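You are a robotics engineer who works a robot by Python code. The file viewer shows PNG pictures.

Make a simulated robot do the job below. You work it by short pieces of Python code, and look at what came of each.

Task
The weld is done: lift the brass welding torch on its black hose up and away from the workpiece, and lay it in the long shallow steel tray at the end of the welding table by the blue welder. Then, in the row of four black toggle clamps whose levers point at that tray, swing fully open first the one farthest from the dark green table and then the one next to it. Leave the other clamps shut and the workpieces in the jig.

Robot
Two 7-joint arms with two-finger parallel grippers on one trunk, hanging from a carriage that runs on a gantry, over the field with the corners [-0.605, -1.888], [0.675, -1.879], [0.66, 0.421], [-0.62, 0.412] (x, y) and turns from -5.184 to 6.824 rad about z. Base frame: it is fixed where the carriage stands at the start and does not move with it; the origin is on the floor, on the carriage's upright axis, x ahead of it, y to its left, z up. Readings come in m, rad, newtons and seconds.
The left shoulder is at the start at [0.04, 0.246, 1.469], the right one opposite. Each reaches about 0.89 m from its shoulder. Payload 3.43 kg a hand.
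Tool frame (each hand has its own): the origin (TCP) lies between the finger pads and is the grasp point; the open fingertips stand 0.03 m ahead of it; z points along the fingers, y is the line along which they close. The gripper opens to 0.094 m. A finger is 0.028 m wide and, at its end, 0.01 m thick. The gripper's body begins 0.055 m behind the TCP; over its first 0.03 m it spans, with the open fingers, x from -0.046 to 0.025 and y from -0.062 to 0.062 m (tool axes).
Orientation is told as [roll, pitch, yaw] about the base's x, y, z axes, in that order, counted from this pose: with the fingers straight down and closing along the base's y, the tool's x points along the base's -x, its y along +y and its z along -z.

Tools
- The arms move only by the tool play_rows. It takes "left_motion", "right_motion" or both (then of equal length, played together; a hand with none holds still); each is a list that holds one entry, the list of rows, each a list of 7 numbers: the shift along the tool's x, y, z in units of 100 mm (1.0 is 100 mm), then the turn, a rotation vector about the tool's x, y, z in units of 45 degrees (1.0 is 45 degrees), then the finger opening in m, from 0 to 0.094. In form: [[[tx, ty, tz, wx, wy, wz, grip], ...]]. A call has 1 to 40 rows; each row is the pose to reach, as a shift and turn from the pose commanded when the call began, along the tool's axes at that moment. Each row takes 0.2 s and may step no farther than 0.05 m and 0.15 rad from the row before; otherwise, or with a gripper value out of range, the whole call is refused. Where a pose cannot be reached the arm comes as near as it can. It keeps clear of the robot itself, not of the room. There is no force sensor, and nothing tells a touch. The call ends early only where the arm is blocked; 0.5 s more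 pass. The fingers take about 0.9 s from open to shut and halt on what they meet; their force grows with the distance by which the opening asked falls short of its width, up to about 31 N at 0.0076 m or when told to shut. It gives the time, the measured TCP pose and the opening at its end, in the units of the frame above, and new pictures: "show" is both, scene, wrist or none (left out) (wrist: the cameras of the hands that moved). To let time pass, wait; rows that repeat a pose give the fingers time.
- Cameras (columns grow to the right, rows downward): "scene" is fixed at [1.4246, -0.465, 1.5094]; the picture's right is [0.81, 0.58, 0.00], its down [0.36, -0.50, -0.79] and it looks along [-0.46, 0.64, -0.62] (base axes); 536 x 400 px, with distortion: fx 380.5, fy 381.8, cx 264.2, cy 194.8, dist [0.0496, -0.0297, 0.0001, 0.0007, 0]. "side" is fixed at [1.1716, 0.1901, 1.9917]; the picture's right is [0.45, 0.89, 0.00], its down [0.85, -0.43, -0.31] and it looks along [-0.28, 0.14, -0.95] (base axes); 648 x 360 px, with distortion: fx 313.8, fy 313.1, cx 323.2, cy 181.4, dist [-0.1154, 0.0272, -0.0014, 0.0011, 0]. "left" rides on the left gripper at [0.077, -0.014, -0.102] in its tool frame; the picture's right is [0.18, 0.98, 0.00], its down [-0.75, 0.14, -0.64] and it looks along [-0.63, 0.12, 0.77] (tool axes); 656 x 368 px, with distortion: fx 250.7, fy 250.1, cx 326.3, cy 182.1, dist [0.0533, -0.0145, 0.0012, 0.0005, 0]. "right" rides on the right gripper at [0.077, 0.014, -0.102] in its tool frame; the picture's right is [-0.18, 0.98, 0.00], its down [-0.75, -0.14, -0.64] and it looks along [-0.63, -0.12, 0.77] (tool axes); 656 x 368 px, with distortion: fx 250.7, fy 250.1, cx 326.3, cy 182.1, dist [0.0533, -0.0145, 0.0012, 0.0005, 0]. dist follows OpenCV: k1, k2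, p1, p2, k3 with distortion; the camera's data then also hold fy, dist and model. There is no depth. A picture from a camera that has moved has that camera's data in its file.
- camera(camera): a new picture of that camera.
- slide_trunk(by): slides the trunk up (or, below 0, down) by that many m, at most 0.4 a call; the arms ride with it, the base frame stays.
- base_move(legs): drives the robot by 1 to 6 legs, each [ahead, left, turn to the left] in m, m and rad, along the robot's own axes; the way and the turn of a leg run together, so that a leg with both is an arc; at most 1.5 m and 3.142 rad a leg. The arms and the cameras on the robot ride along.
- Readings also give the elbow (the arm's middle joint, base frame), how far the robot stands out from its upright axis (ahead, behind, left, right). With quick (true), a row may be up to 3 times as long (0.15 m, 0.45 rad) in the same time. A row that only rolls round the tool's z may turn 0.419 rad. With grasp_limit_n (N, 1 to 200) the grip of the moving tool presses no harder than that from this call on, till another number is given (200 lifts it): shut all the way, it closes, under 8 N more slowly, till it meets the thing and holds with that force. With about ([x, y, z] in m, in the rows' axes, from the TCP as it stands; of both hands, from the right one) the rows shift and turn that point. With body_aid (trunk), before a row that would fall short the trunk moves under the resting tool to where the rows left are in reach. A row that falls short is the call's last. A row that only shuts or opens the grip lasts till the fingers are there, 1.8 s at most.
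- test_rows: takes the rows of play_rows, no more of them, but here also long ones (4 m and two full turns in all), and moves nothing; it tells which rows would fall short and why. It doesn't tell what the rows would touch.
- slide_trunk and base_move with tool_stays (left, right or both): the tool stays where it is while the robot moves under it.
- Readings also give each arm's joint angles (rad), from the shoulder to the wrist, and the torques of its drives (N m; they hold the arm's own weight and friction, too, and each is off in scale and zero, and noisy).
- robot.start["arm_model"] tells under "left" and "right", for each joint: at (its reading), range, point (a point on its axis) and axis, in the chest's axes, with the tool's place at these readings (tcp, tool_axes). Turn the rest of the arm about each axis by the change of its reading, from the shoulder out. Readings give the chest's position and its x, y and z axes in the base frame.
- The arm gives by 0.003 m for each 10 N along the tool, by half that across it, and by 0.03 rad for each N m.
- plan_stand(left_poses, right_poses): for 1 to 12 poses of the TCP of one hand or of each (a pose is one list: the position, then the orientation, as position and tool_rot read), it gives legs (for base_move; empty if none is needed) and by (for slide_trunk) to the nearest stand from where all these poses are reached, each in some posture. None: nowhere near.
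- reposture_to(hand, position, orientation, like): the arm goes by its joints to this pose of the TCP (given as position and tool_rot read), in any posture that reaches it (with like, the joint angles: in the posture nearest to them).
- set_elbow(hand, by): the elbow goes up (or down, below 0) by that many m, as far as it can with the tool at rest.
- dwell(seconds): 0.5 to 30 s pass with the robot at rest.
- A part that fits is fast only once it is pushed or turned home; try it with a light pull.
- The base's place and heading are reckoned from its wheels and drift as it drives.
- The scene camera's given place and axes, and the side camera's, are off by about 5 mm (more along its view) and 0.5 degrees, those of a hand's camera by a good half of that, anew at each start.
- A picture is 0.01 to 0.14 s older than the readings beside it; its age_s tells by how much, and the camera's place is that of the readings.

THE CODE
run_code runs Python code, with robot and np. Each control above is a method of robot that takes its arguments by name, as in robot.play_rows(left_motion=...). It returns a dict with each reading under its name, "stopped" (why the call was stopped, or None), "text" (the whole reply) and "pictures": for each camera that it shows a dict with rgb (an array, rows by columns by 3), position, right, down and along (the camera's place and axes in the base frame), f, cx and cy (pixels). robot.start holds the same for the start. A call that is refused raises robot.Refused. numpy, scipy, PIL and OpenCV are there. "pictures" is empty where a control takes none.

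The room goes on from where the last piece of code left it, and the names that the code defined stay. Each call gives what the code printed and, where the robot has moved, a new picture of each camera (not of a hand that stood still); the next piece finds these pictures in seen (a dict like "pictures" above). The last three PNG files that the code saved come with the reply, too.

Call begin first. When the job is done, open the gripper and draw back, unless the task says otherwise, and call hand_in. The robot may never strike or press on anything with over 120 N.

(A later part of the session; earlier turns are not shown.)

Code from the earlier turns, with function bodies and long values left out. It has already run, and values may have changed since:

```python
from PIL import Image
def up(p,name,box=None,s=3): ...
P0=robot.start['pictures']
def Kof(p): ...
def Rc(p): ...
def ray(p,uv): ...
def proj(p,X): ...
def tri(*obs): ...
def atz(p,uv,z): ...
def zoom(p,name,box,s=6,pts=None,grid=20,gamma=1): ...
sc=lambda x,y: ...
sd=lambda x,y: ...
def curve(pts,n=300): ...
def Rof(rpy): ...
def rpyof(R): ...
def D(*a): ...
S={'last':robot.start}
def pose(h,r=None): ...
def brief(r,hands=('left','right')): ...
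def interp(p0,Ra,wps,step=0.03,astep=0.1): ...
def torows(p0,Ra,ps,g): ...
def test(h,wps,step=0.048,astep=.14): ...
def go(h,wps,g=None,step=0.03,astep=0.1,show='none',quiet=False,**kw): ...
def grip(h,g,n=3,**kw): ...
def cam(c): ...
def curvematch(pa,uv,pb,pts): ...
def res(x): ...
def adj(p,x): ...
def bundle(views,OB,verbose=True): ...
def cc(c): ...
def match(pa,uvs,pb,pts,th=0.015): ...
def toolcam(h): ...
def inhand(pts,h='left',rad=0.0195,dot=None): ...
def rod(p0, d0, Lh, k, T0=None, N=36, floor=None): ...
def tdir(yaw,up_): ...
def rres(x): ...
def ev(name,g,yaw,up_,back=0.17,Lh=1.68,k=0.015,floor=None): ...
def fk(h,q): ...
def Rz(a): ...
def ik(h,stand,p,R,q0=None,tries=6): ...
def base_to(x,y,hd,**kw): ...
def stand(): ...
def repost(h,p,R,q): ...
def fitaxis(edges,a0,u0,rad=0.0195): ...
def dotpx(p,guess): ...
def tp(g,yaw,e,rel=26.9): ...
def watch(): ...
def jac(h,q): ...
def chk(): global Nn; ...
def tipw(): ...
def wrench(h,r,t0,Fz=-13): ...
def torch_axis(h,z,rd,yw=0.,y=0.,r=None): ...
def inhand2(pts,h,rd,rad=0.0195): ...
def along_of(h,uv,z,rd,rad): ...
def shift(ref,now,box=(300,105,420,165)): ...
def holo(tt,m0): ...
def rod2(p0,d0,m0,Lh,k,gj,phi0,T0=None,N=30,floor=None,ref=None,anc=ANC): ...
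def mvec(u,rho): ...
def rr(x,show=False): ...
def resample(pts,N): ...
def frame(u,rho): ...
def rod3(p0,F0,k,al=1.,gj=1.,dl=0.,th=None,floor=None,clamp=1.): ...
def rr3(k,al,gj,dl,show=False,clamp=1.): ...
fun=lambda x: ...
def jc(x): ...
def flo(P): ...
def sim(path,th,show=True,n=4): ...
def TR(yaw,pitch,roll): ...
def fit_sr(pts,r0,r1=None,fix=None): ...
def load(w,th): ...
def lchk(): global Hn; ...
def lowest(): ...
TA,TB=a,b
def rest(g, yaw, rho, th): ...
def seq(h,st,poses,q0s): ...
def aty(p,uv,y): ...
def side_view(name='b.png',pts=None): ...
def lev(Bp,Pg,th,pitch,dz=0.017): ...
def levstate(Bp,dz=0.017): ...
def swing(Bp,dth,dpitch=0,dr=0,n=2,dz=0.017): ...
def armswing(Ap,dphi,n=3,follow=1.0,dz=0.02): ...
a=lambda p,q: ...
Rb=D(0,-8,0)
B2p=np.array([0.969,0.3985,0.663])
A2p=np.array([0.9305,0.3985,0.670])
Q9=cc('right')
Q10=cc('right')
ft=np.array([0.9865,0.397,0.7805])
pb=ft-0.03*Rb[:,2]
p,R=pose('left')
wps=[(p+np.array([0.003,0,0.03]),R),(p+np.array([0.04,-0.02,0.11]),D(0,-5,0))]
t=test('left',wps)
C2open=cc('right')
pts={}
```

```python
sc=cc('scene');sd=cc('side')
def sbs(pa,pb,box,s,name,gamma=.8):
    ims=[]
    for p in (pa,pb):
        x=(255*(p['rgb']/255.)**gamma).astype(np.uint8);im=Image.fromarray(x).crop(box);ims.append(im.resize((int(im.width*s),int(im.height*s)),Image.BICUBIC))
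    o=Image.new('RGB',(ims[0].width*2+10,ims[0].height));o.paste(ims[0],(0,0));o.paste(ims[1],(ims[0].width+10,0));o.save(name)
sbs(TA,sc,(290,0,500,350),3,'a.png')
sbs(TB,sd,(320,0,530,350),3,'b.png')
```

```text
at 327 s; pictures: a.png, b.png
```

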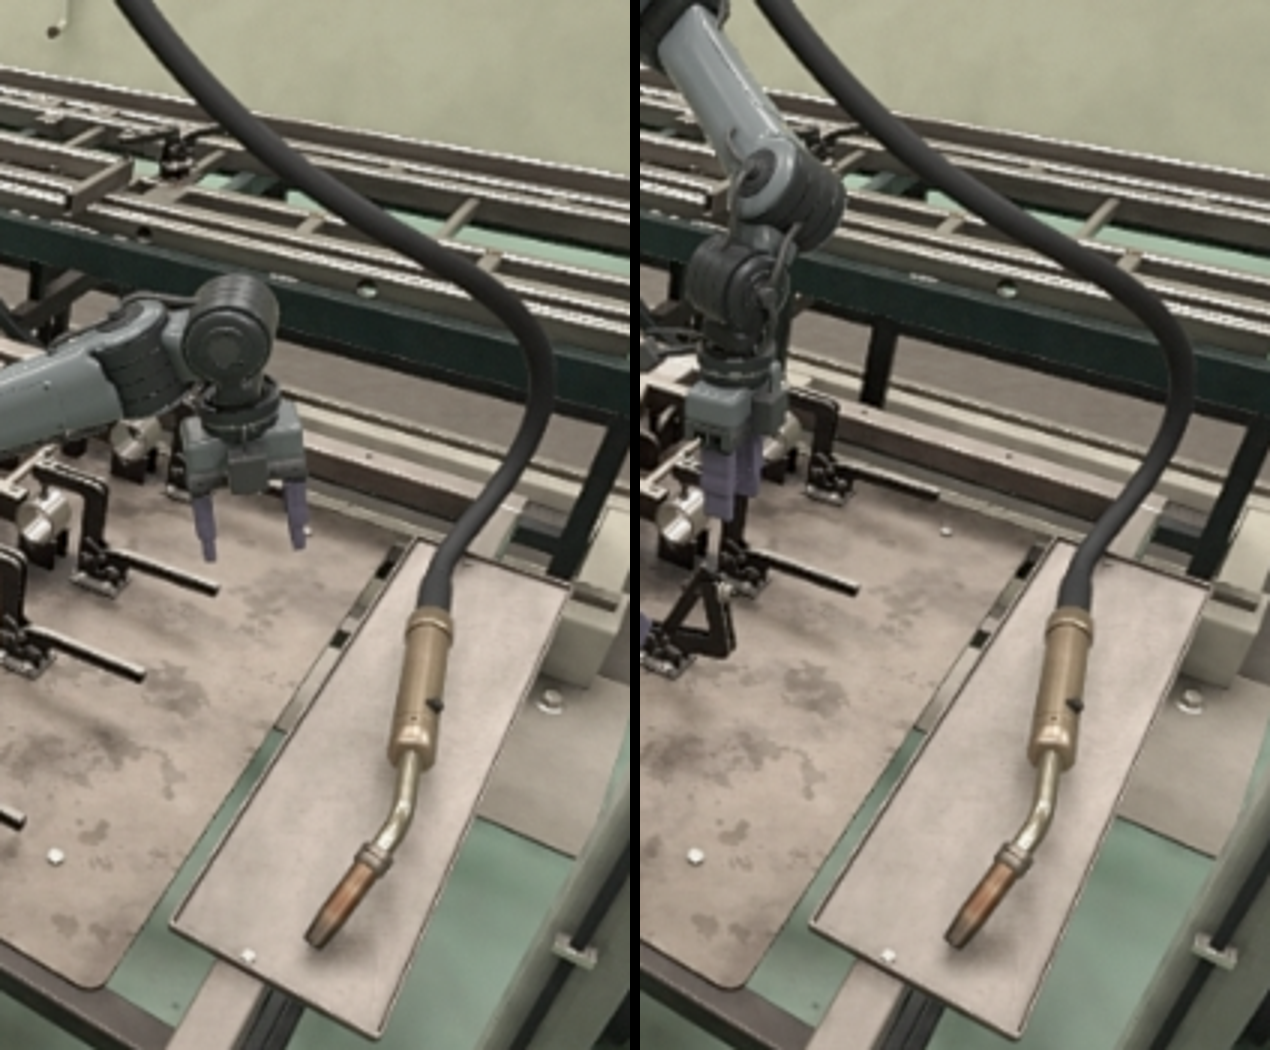

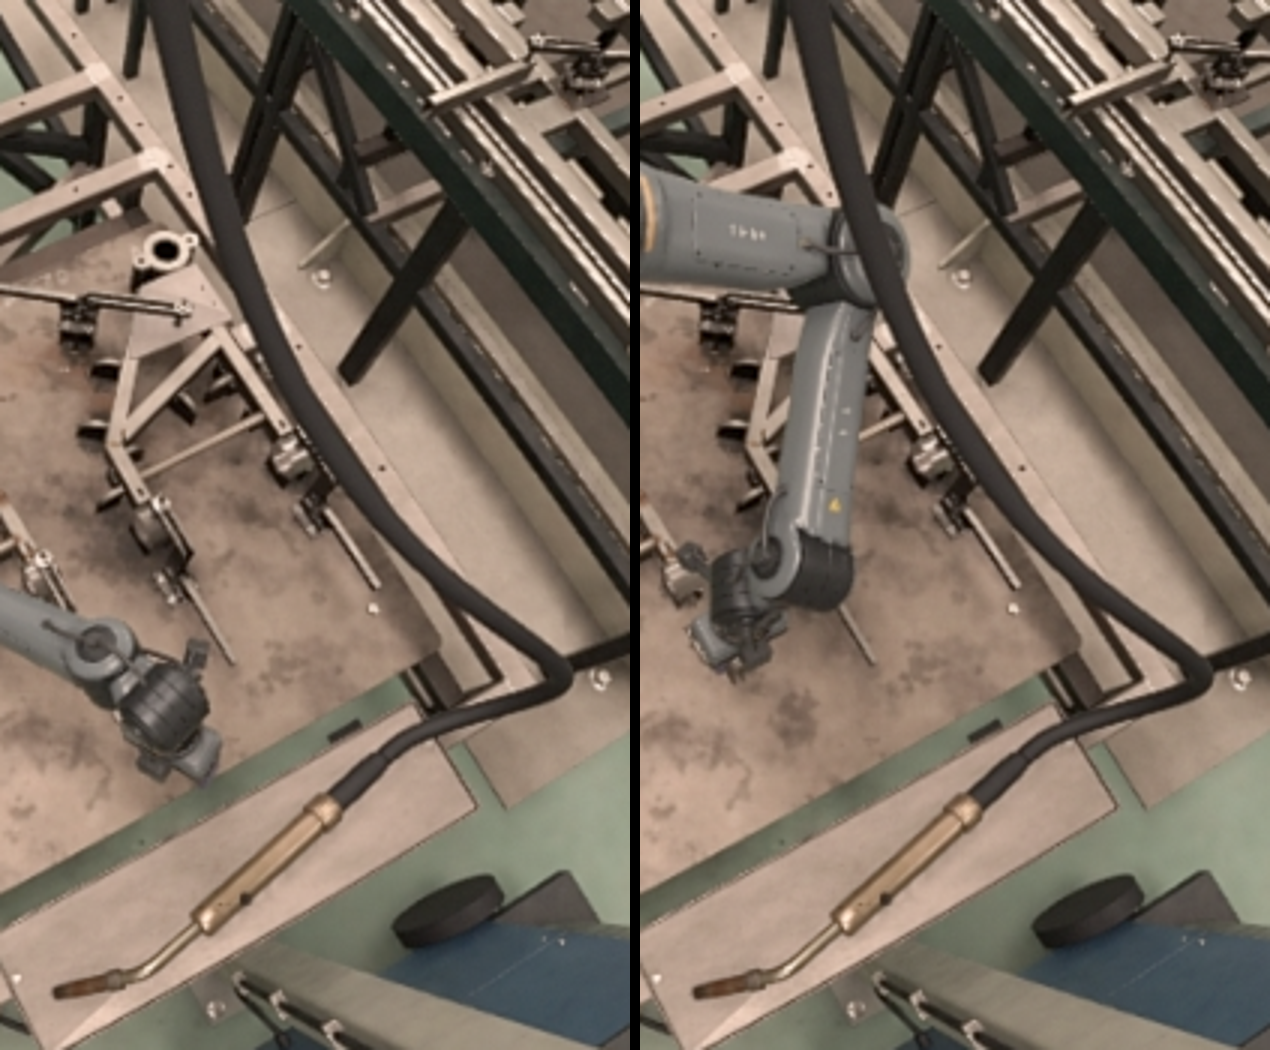

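```python
r=base_to(0.63,-0.20,-10)
if not S['last']['stopped']:
    r=robot.slide_trunk(by=0.12);brief(r)
    grip('left',0.094,3)
```

```text
t 329.6 stopped None base [0.6286, -0.2041, -0.169] chest [0.626, -0.2032, 1.4263]
  left [0.9847, 0.125, 0.9217] [-0.2 -4.9 -0.2] op 0.0401 
    q [-0.138, 1.115, -0.38, 1.969, -1.159, -0.656, 2.037] tq [4.73, 17.13, 3.98, 5.37, 0.15, 0.08, -0.07] elb [0.7645, 0.3271, 1.2636]
  right [0.9642, -0.0993, 0.9054] [ -0.1 -42.3  90.1] op 0.0942 
    q [0.668, 0.194, -1.433, 1.422, -0.733, -0.274, 0.55] tq [18.83, -4.1, 9.41, 4.66, 0.5, 1.01, 0.04] elb [0.8264, -0.523, 1.1617]
t 331.6 stopped None base [0.6285, -0.2044, -0.169] chest [0.6261, -0.2032, 1.5462]
  left [0.9844, 0.1264, 1.0422] [-0.2 -4.9 -0.2] op 0.0401 
    q [-0.138, 1.114, -0.38, 1.967, -1.157, -0.656, 2.033] tq [4.5, 17.77, 4.22, 5.58, 0.12, 0.1, 0.02] elb [0.7656, 0.3245, 1.3848]
  right [0.9651, -0.1006, 1.0241] [  0.  -42.3  90.1] op 0.0942 
    q [0.668, 0.194, -1.436, 1.421, -0.731, -0.272, 0.55] tq [19.01, -3.63, 9.7, 4.73, 0.44, 0.93, 0.05] elb [0.8282, -0.525, 1.285]
t 333.0 stopped None base [0.6285, -0.2044, -0.169] chest [0.6262, -0.2032, 1.5462]
  left [0.9843, 0.1262, 1.0425] [-0.2 -4.9 -0.2] op 0.0935 
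    q [-0.138, 1.114, -0.38, 1.967, -1.159, -0.656, 2.033] tq [5.0, 17.04, 3.95, 5.56, 0.13, 0.02, -0.03] elb [0.7656, 0.3245, 1.3848]
at 333 s; pictures: scene, right, left, side
```

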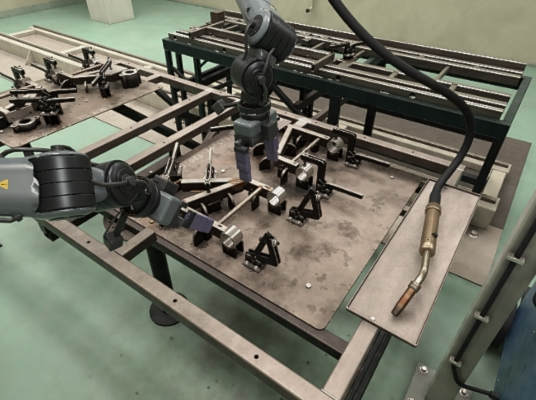

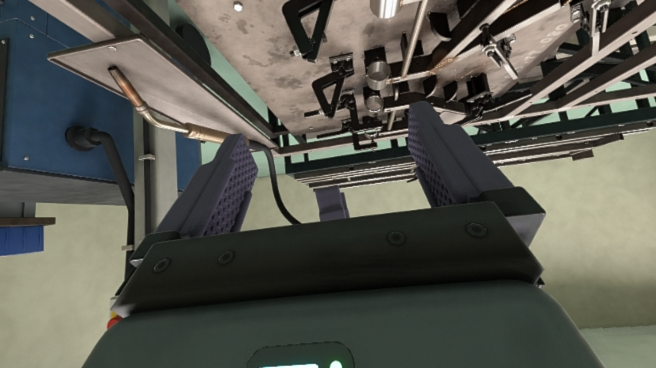

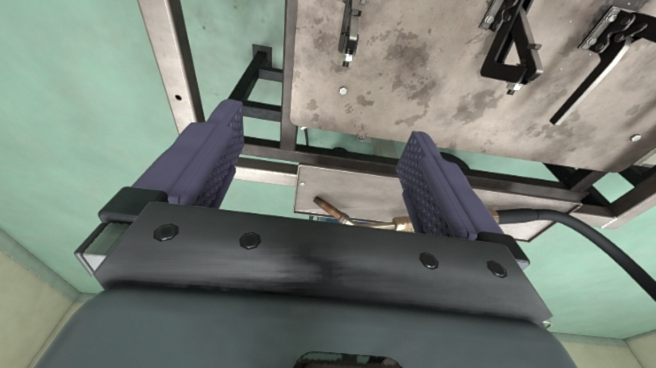

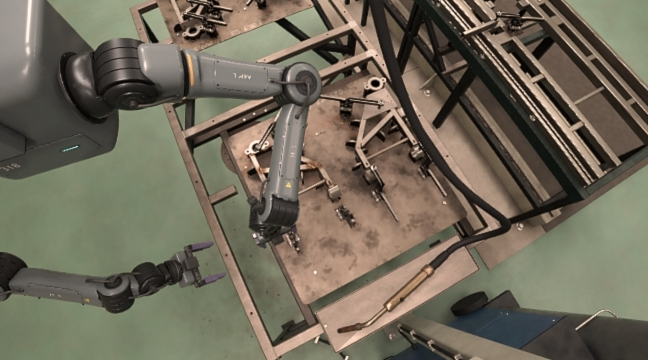

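```python
r=base_to(0.35,-0.55,-10)
r=robot.dwell(seconds=5);brief(r,())
sc=cc('scene');sd=cc('side')
print(P0.keys())
sbs(P0['scene'],sc,(130,90,390,300),3.5,'a.png')
sbs(P0['side'],sd,(220,60,470,290),3.5,'b.png')
sbs(TA,sc,(330,130,500,360),4,'c.png')
```

```text
t 336.0 stopped None base [0.3465, -0.5462, -0.176] chest [0.3454, -0.5444, 1.5473]
  left [0.7069, -0.218, 1.0428] [-0.1 -4.9 -0.5] op 0.0935 
    q [-0.138, 1.114, -0.38, 1.969, -1.161, -0.656, 2.035] tq [4.99, 17.02, 3.87, 5.38, 0.13, 0.02, -0.05] elb [0.4876, -0.0168, 1.3832]
  right [0.684, -0.4418, 1.025] [ -0.1 -42.3  89.8] op 0.0942 
    q [0.668, 0.194, -1.435, 1.422, -0.733, -0.274, 0.55] tq [18.92, -4.0, 9.41, 4.72, 0.5, 1.05, 0.02] elb [0.5444, -0.8657, 1.285]
t 341.0 stopped None base [0.3462, -0.5466, -0.176] chest [0.3452, -0.5447, 1.5473]
dict_keys(['scene', 'right', 'left', 'side'])
at 341 s; pictures: scene, right, left, side, a.png, b.png, c.png
```

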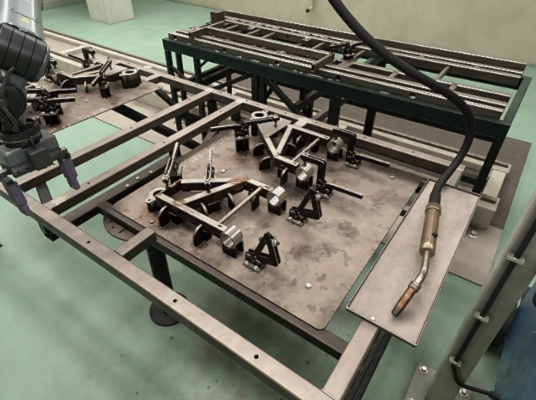

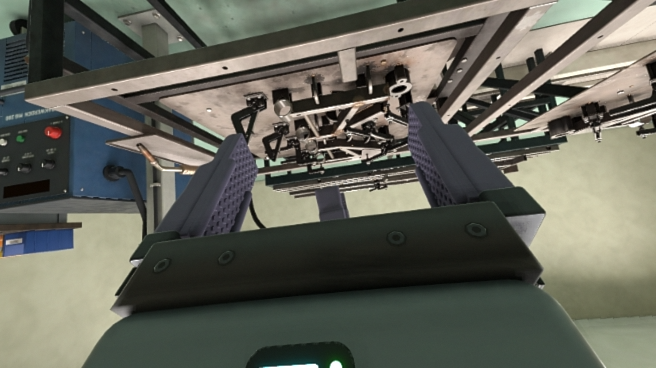

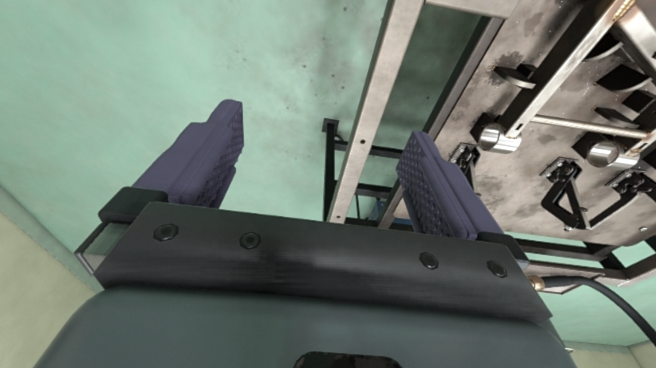

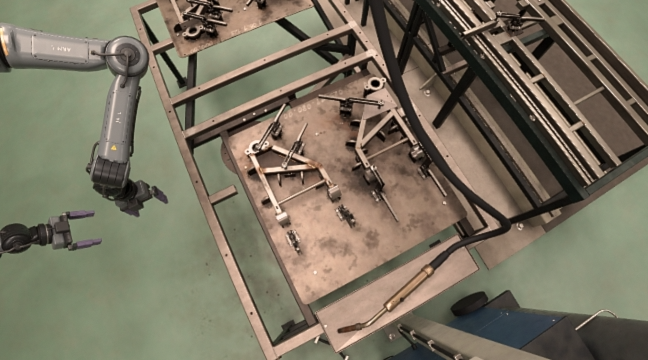

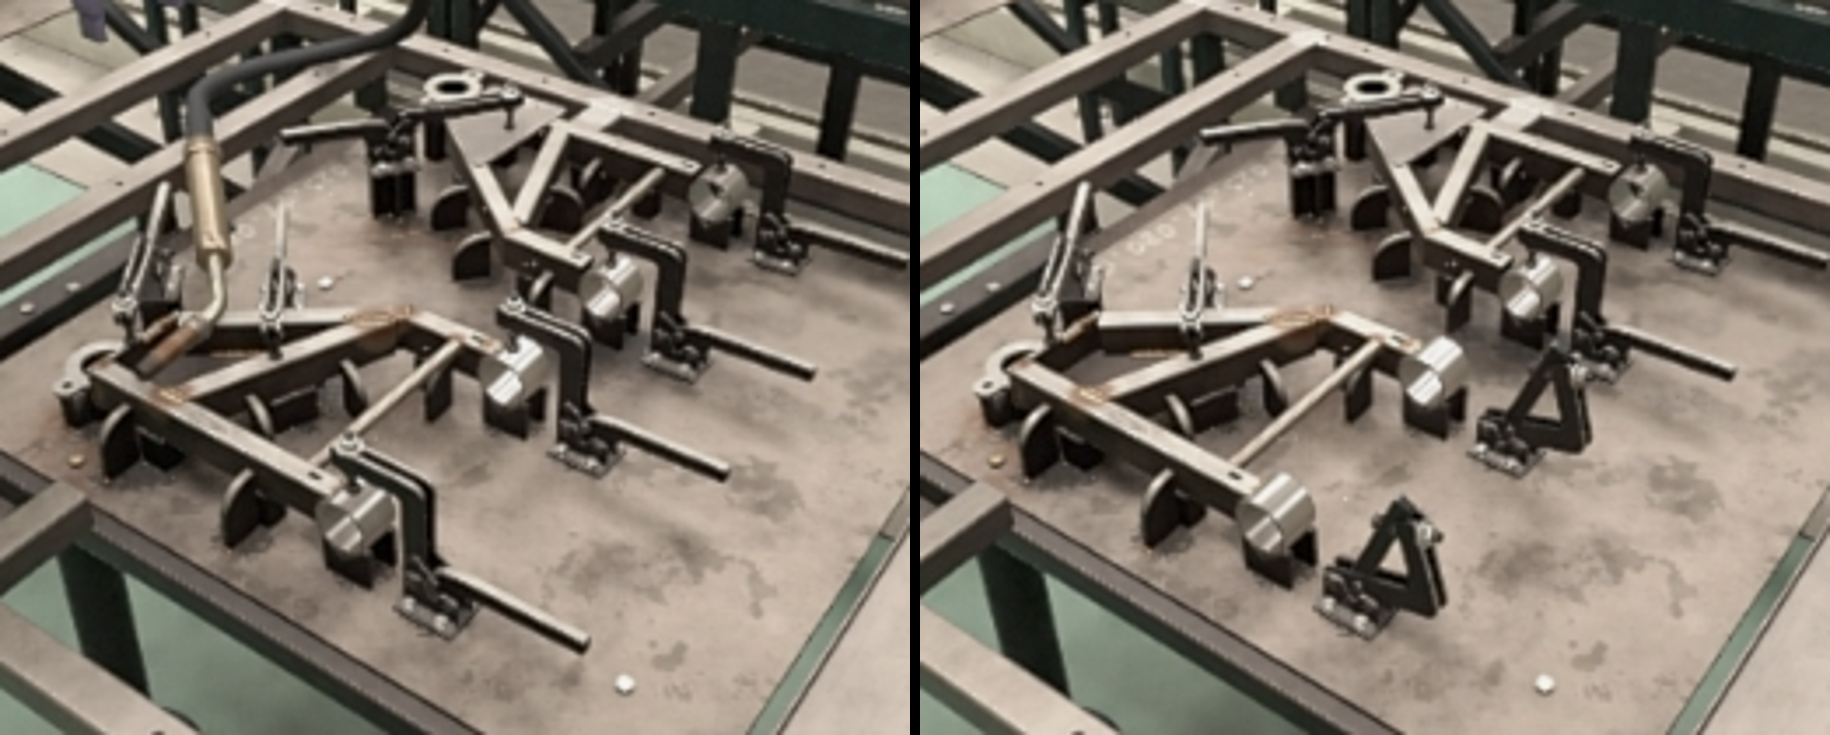

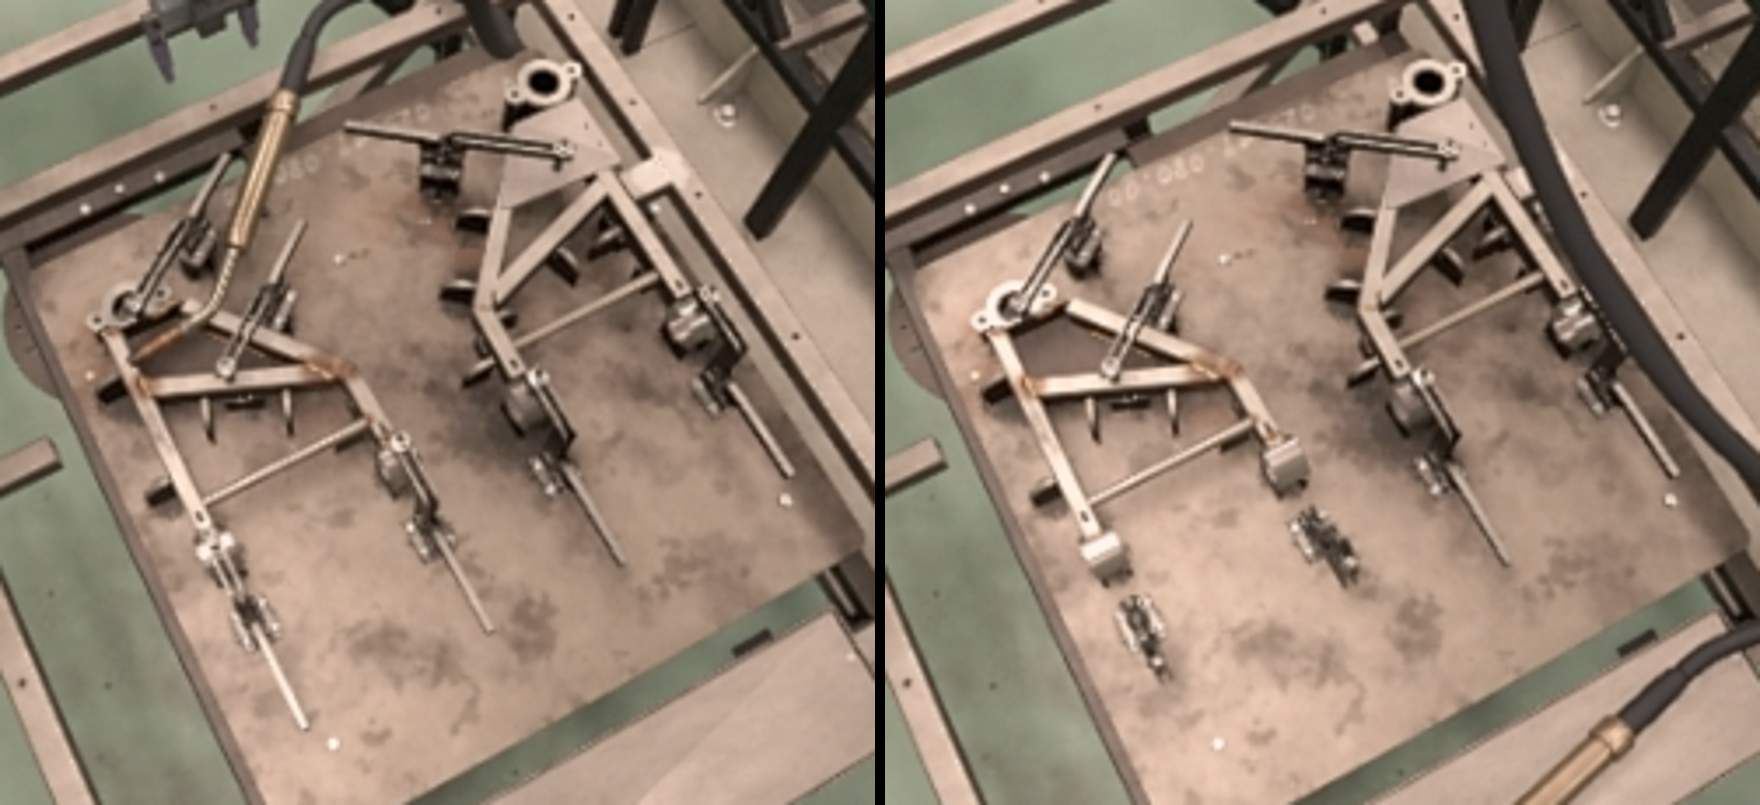

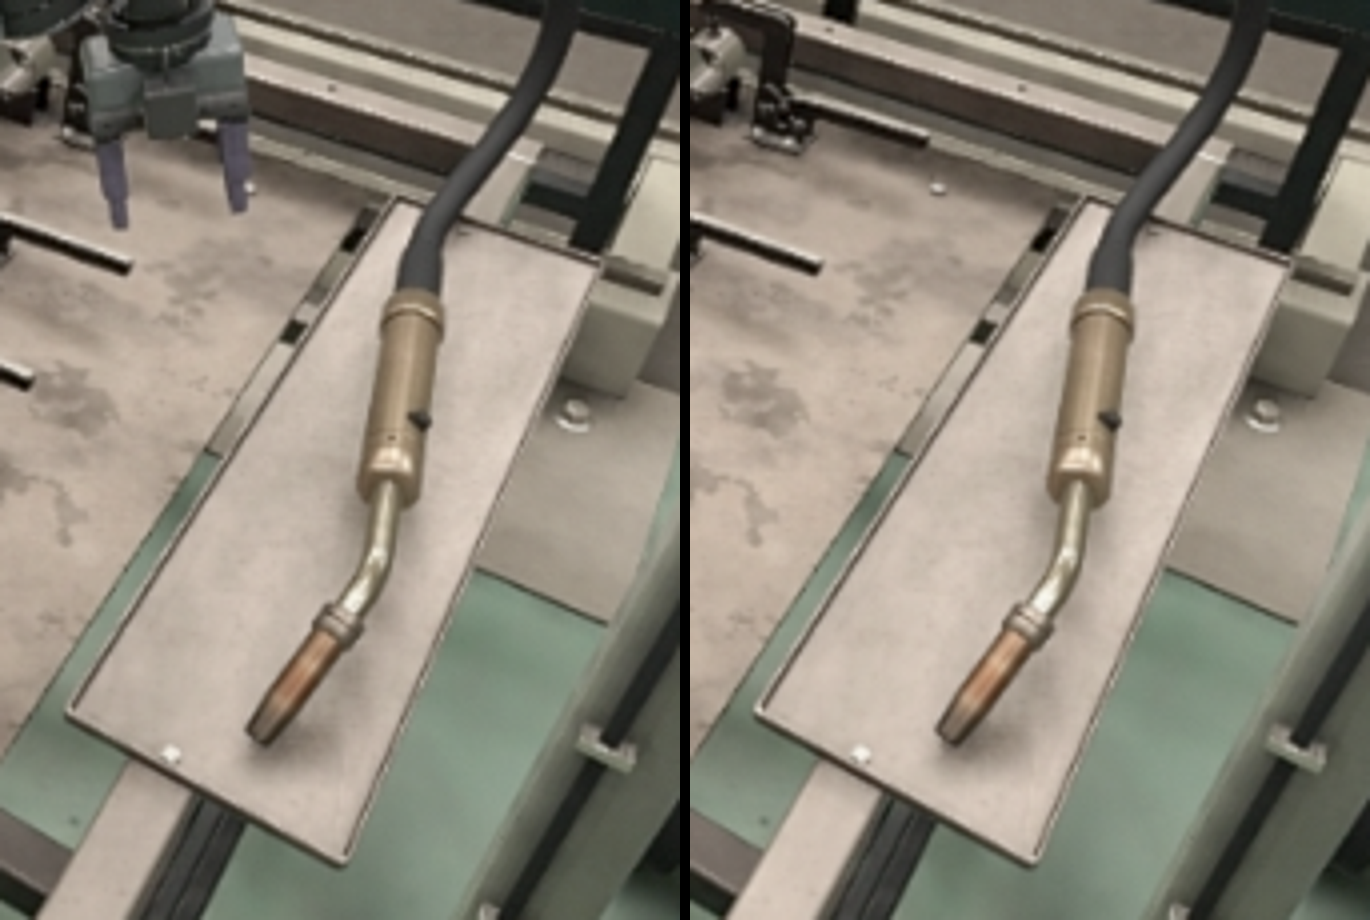

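Request:
hand_in()

```text
Handed in.
```

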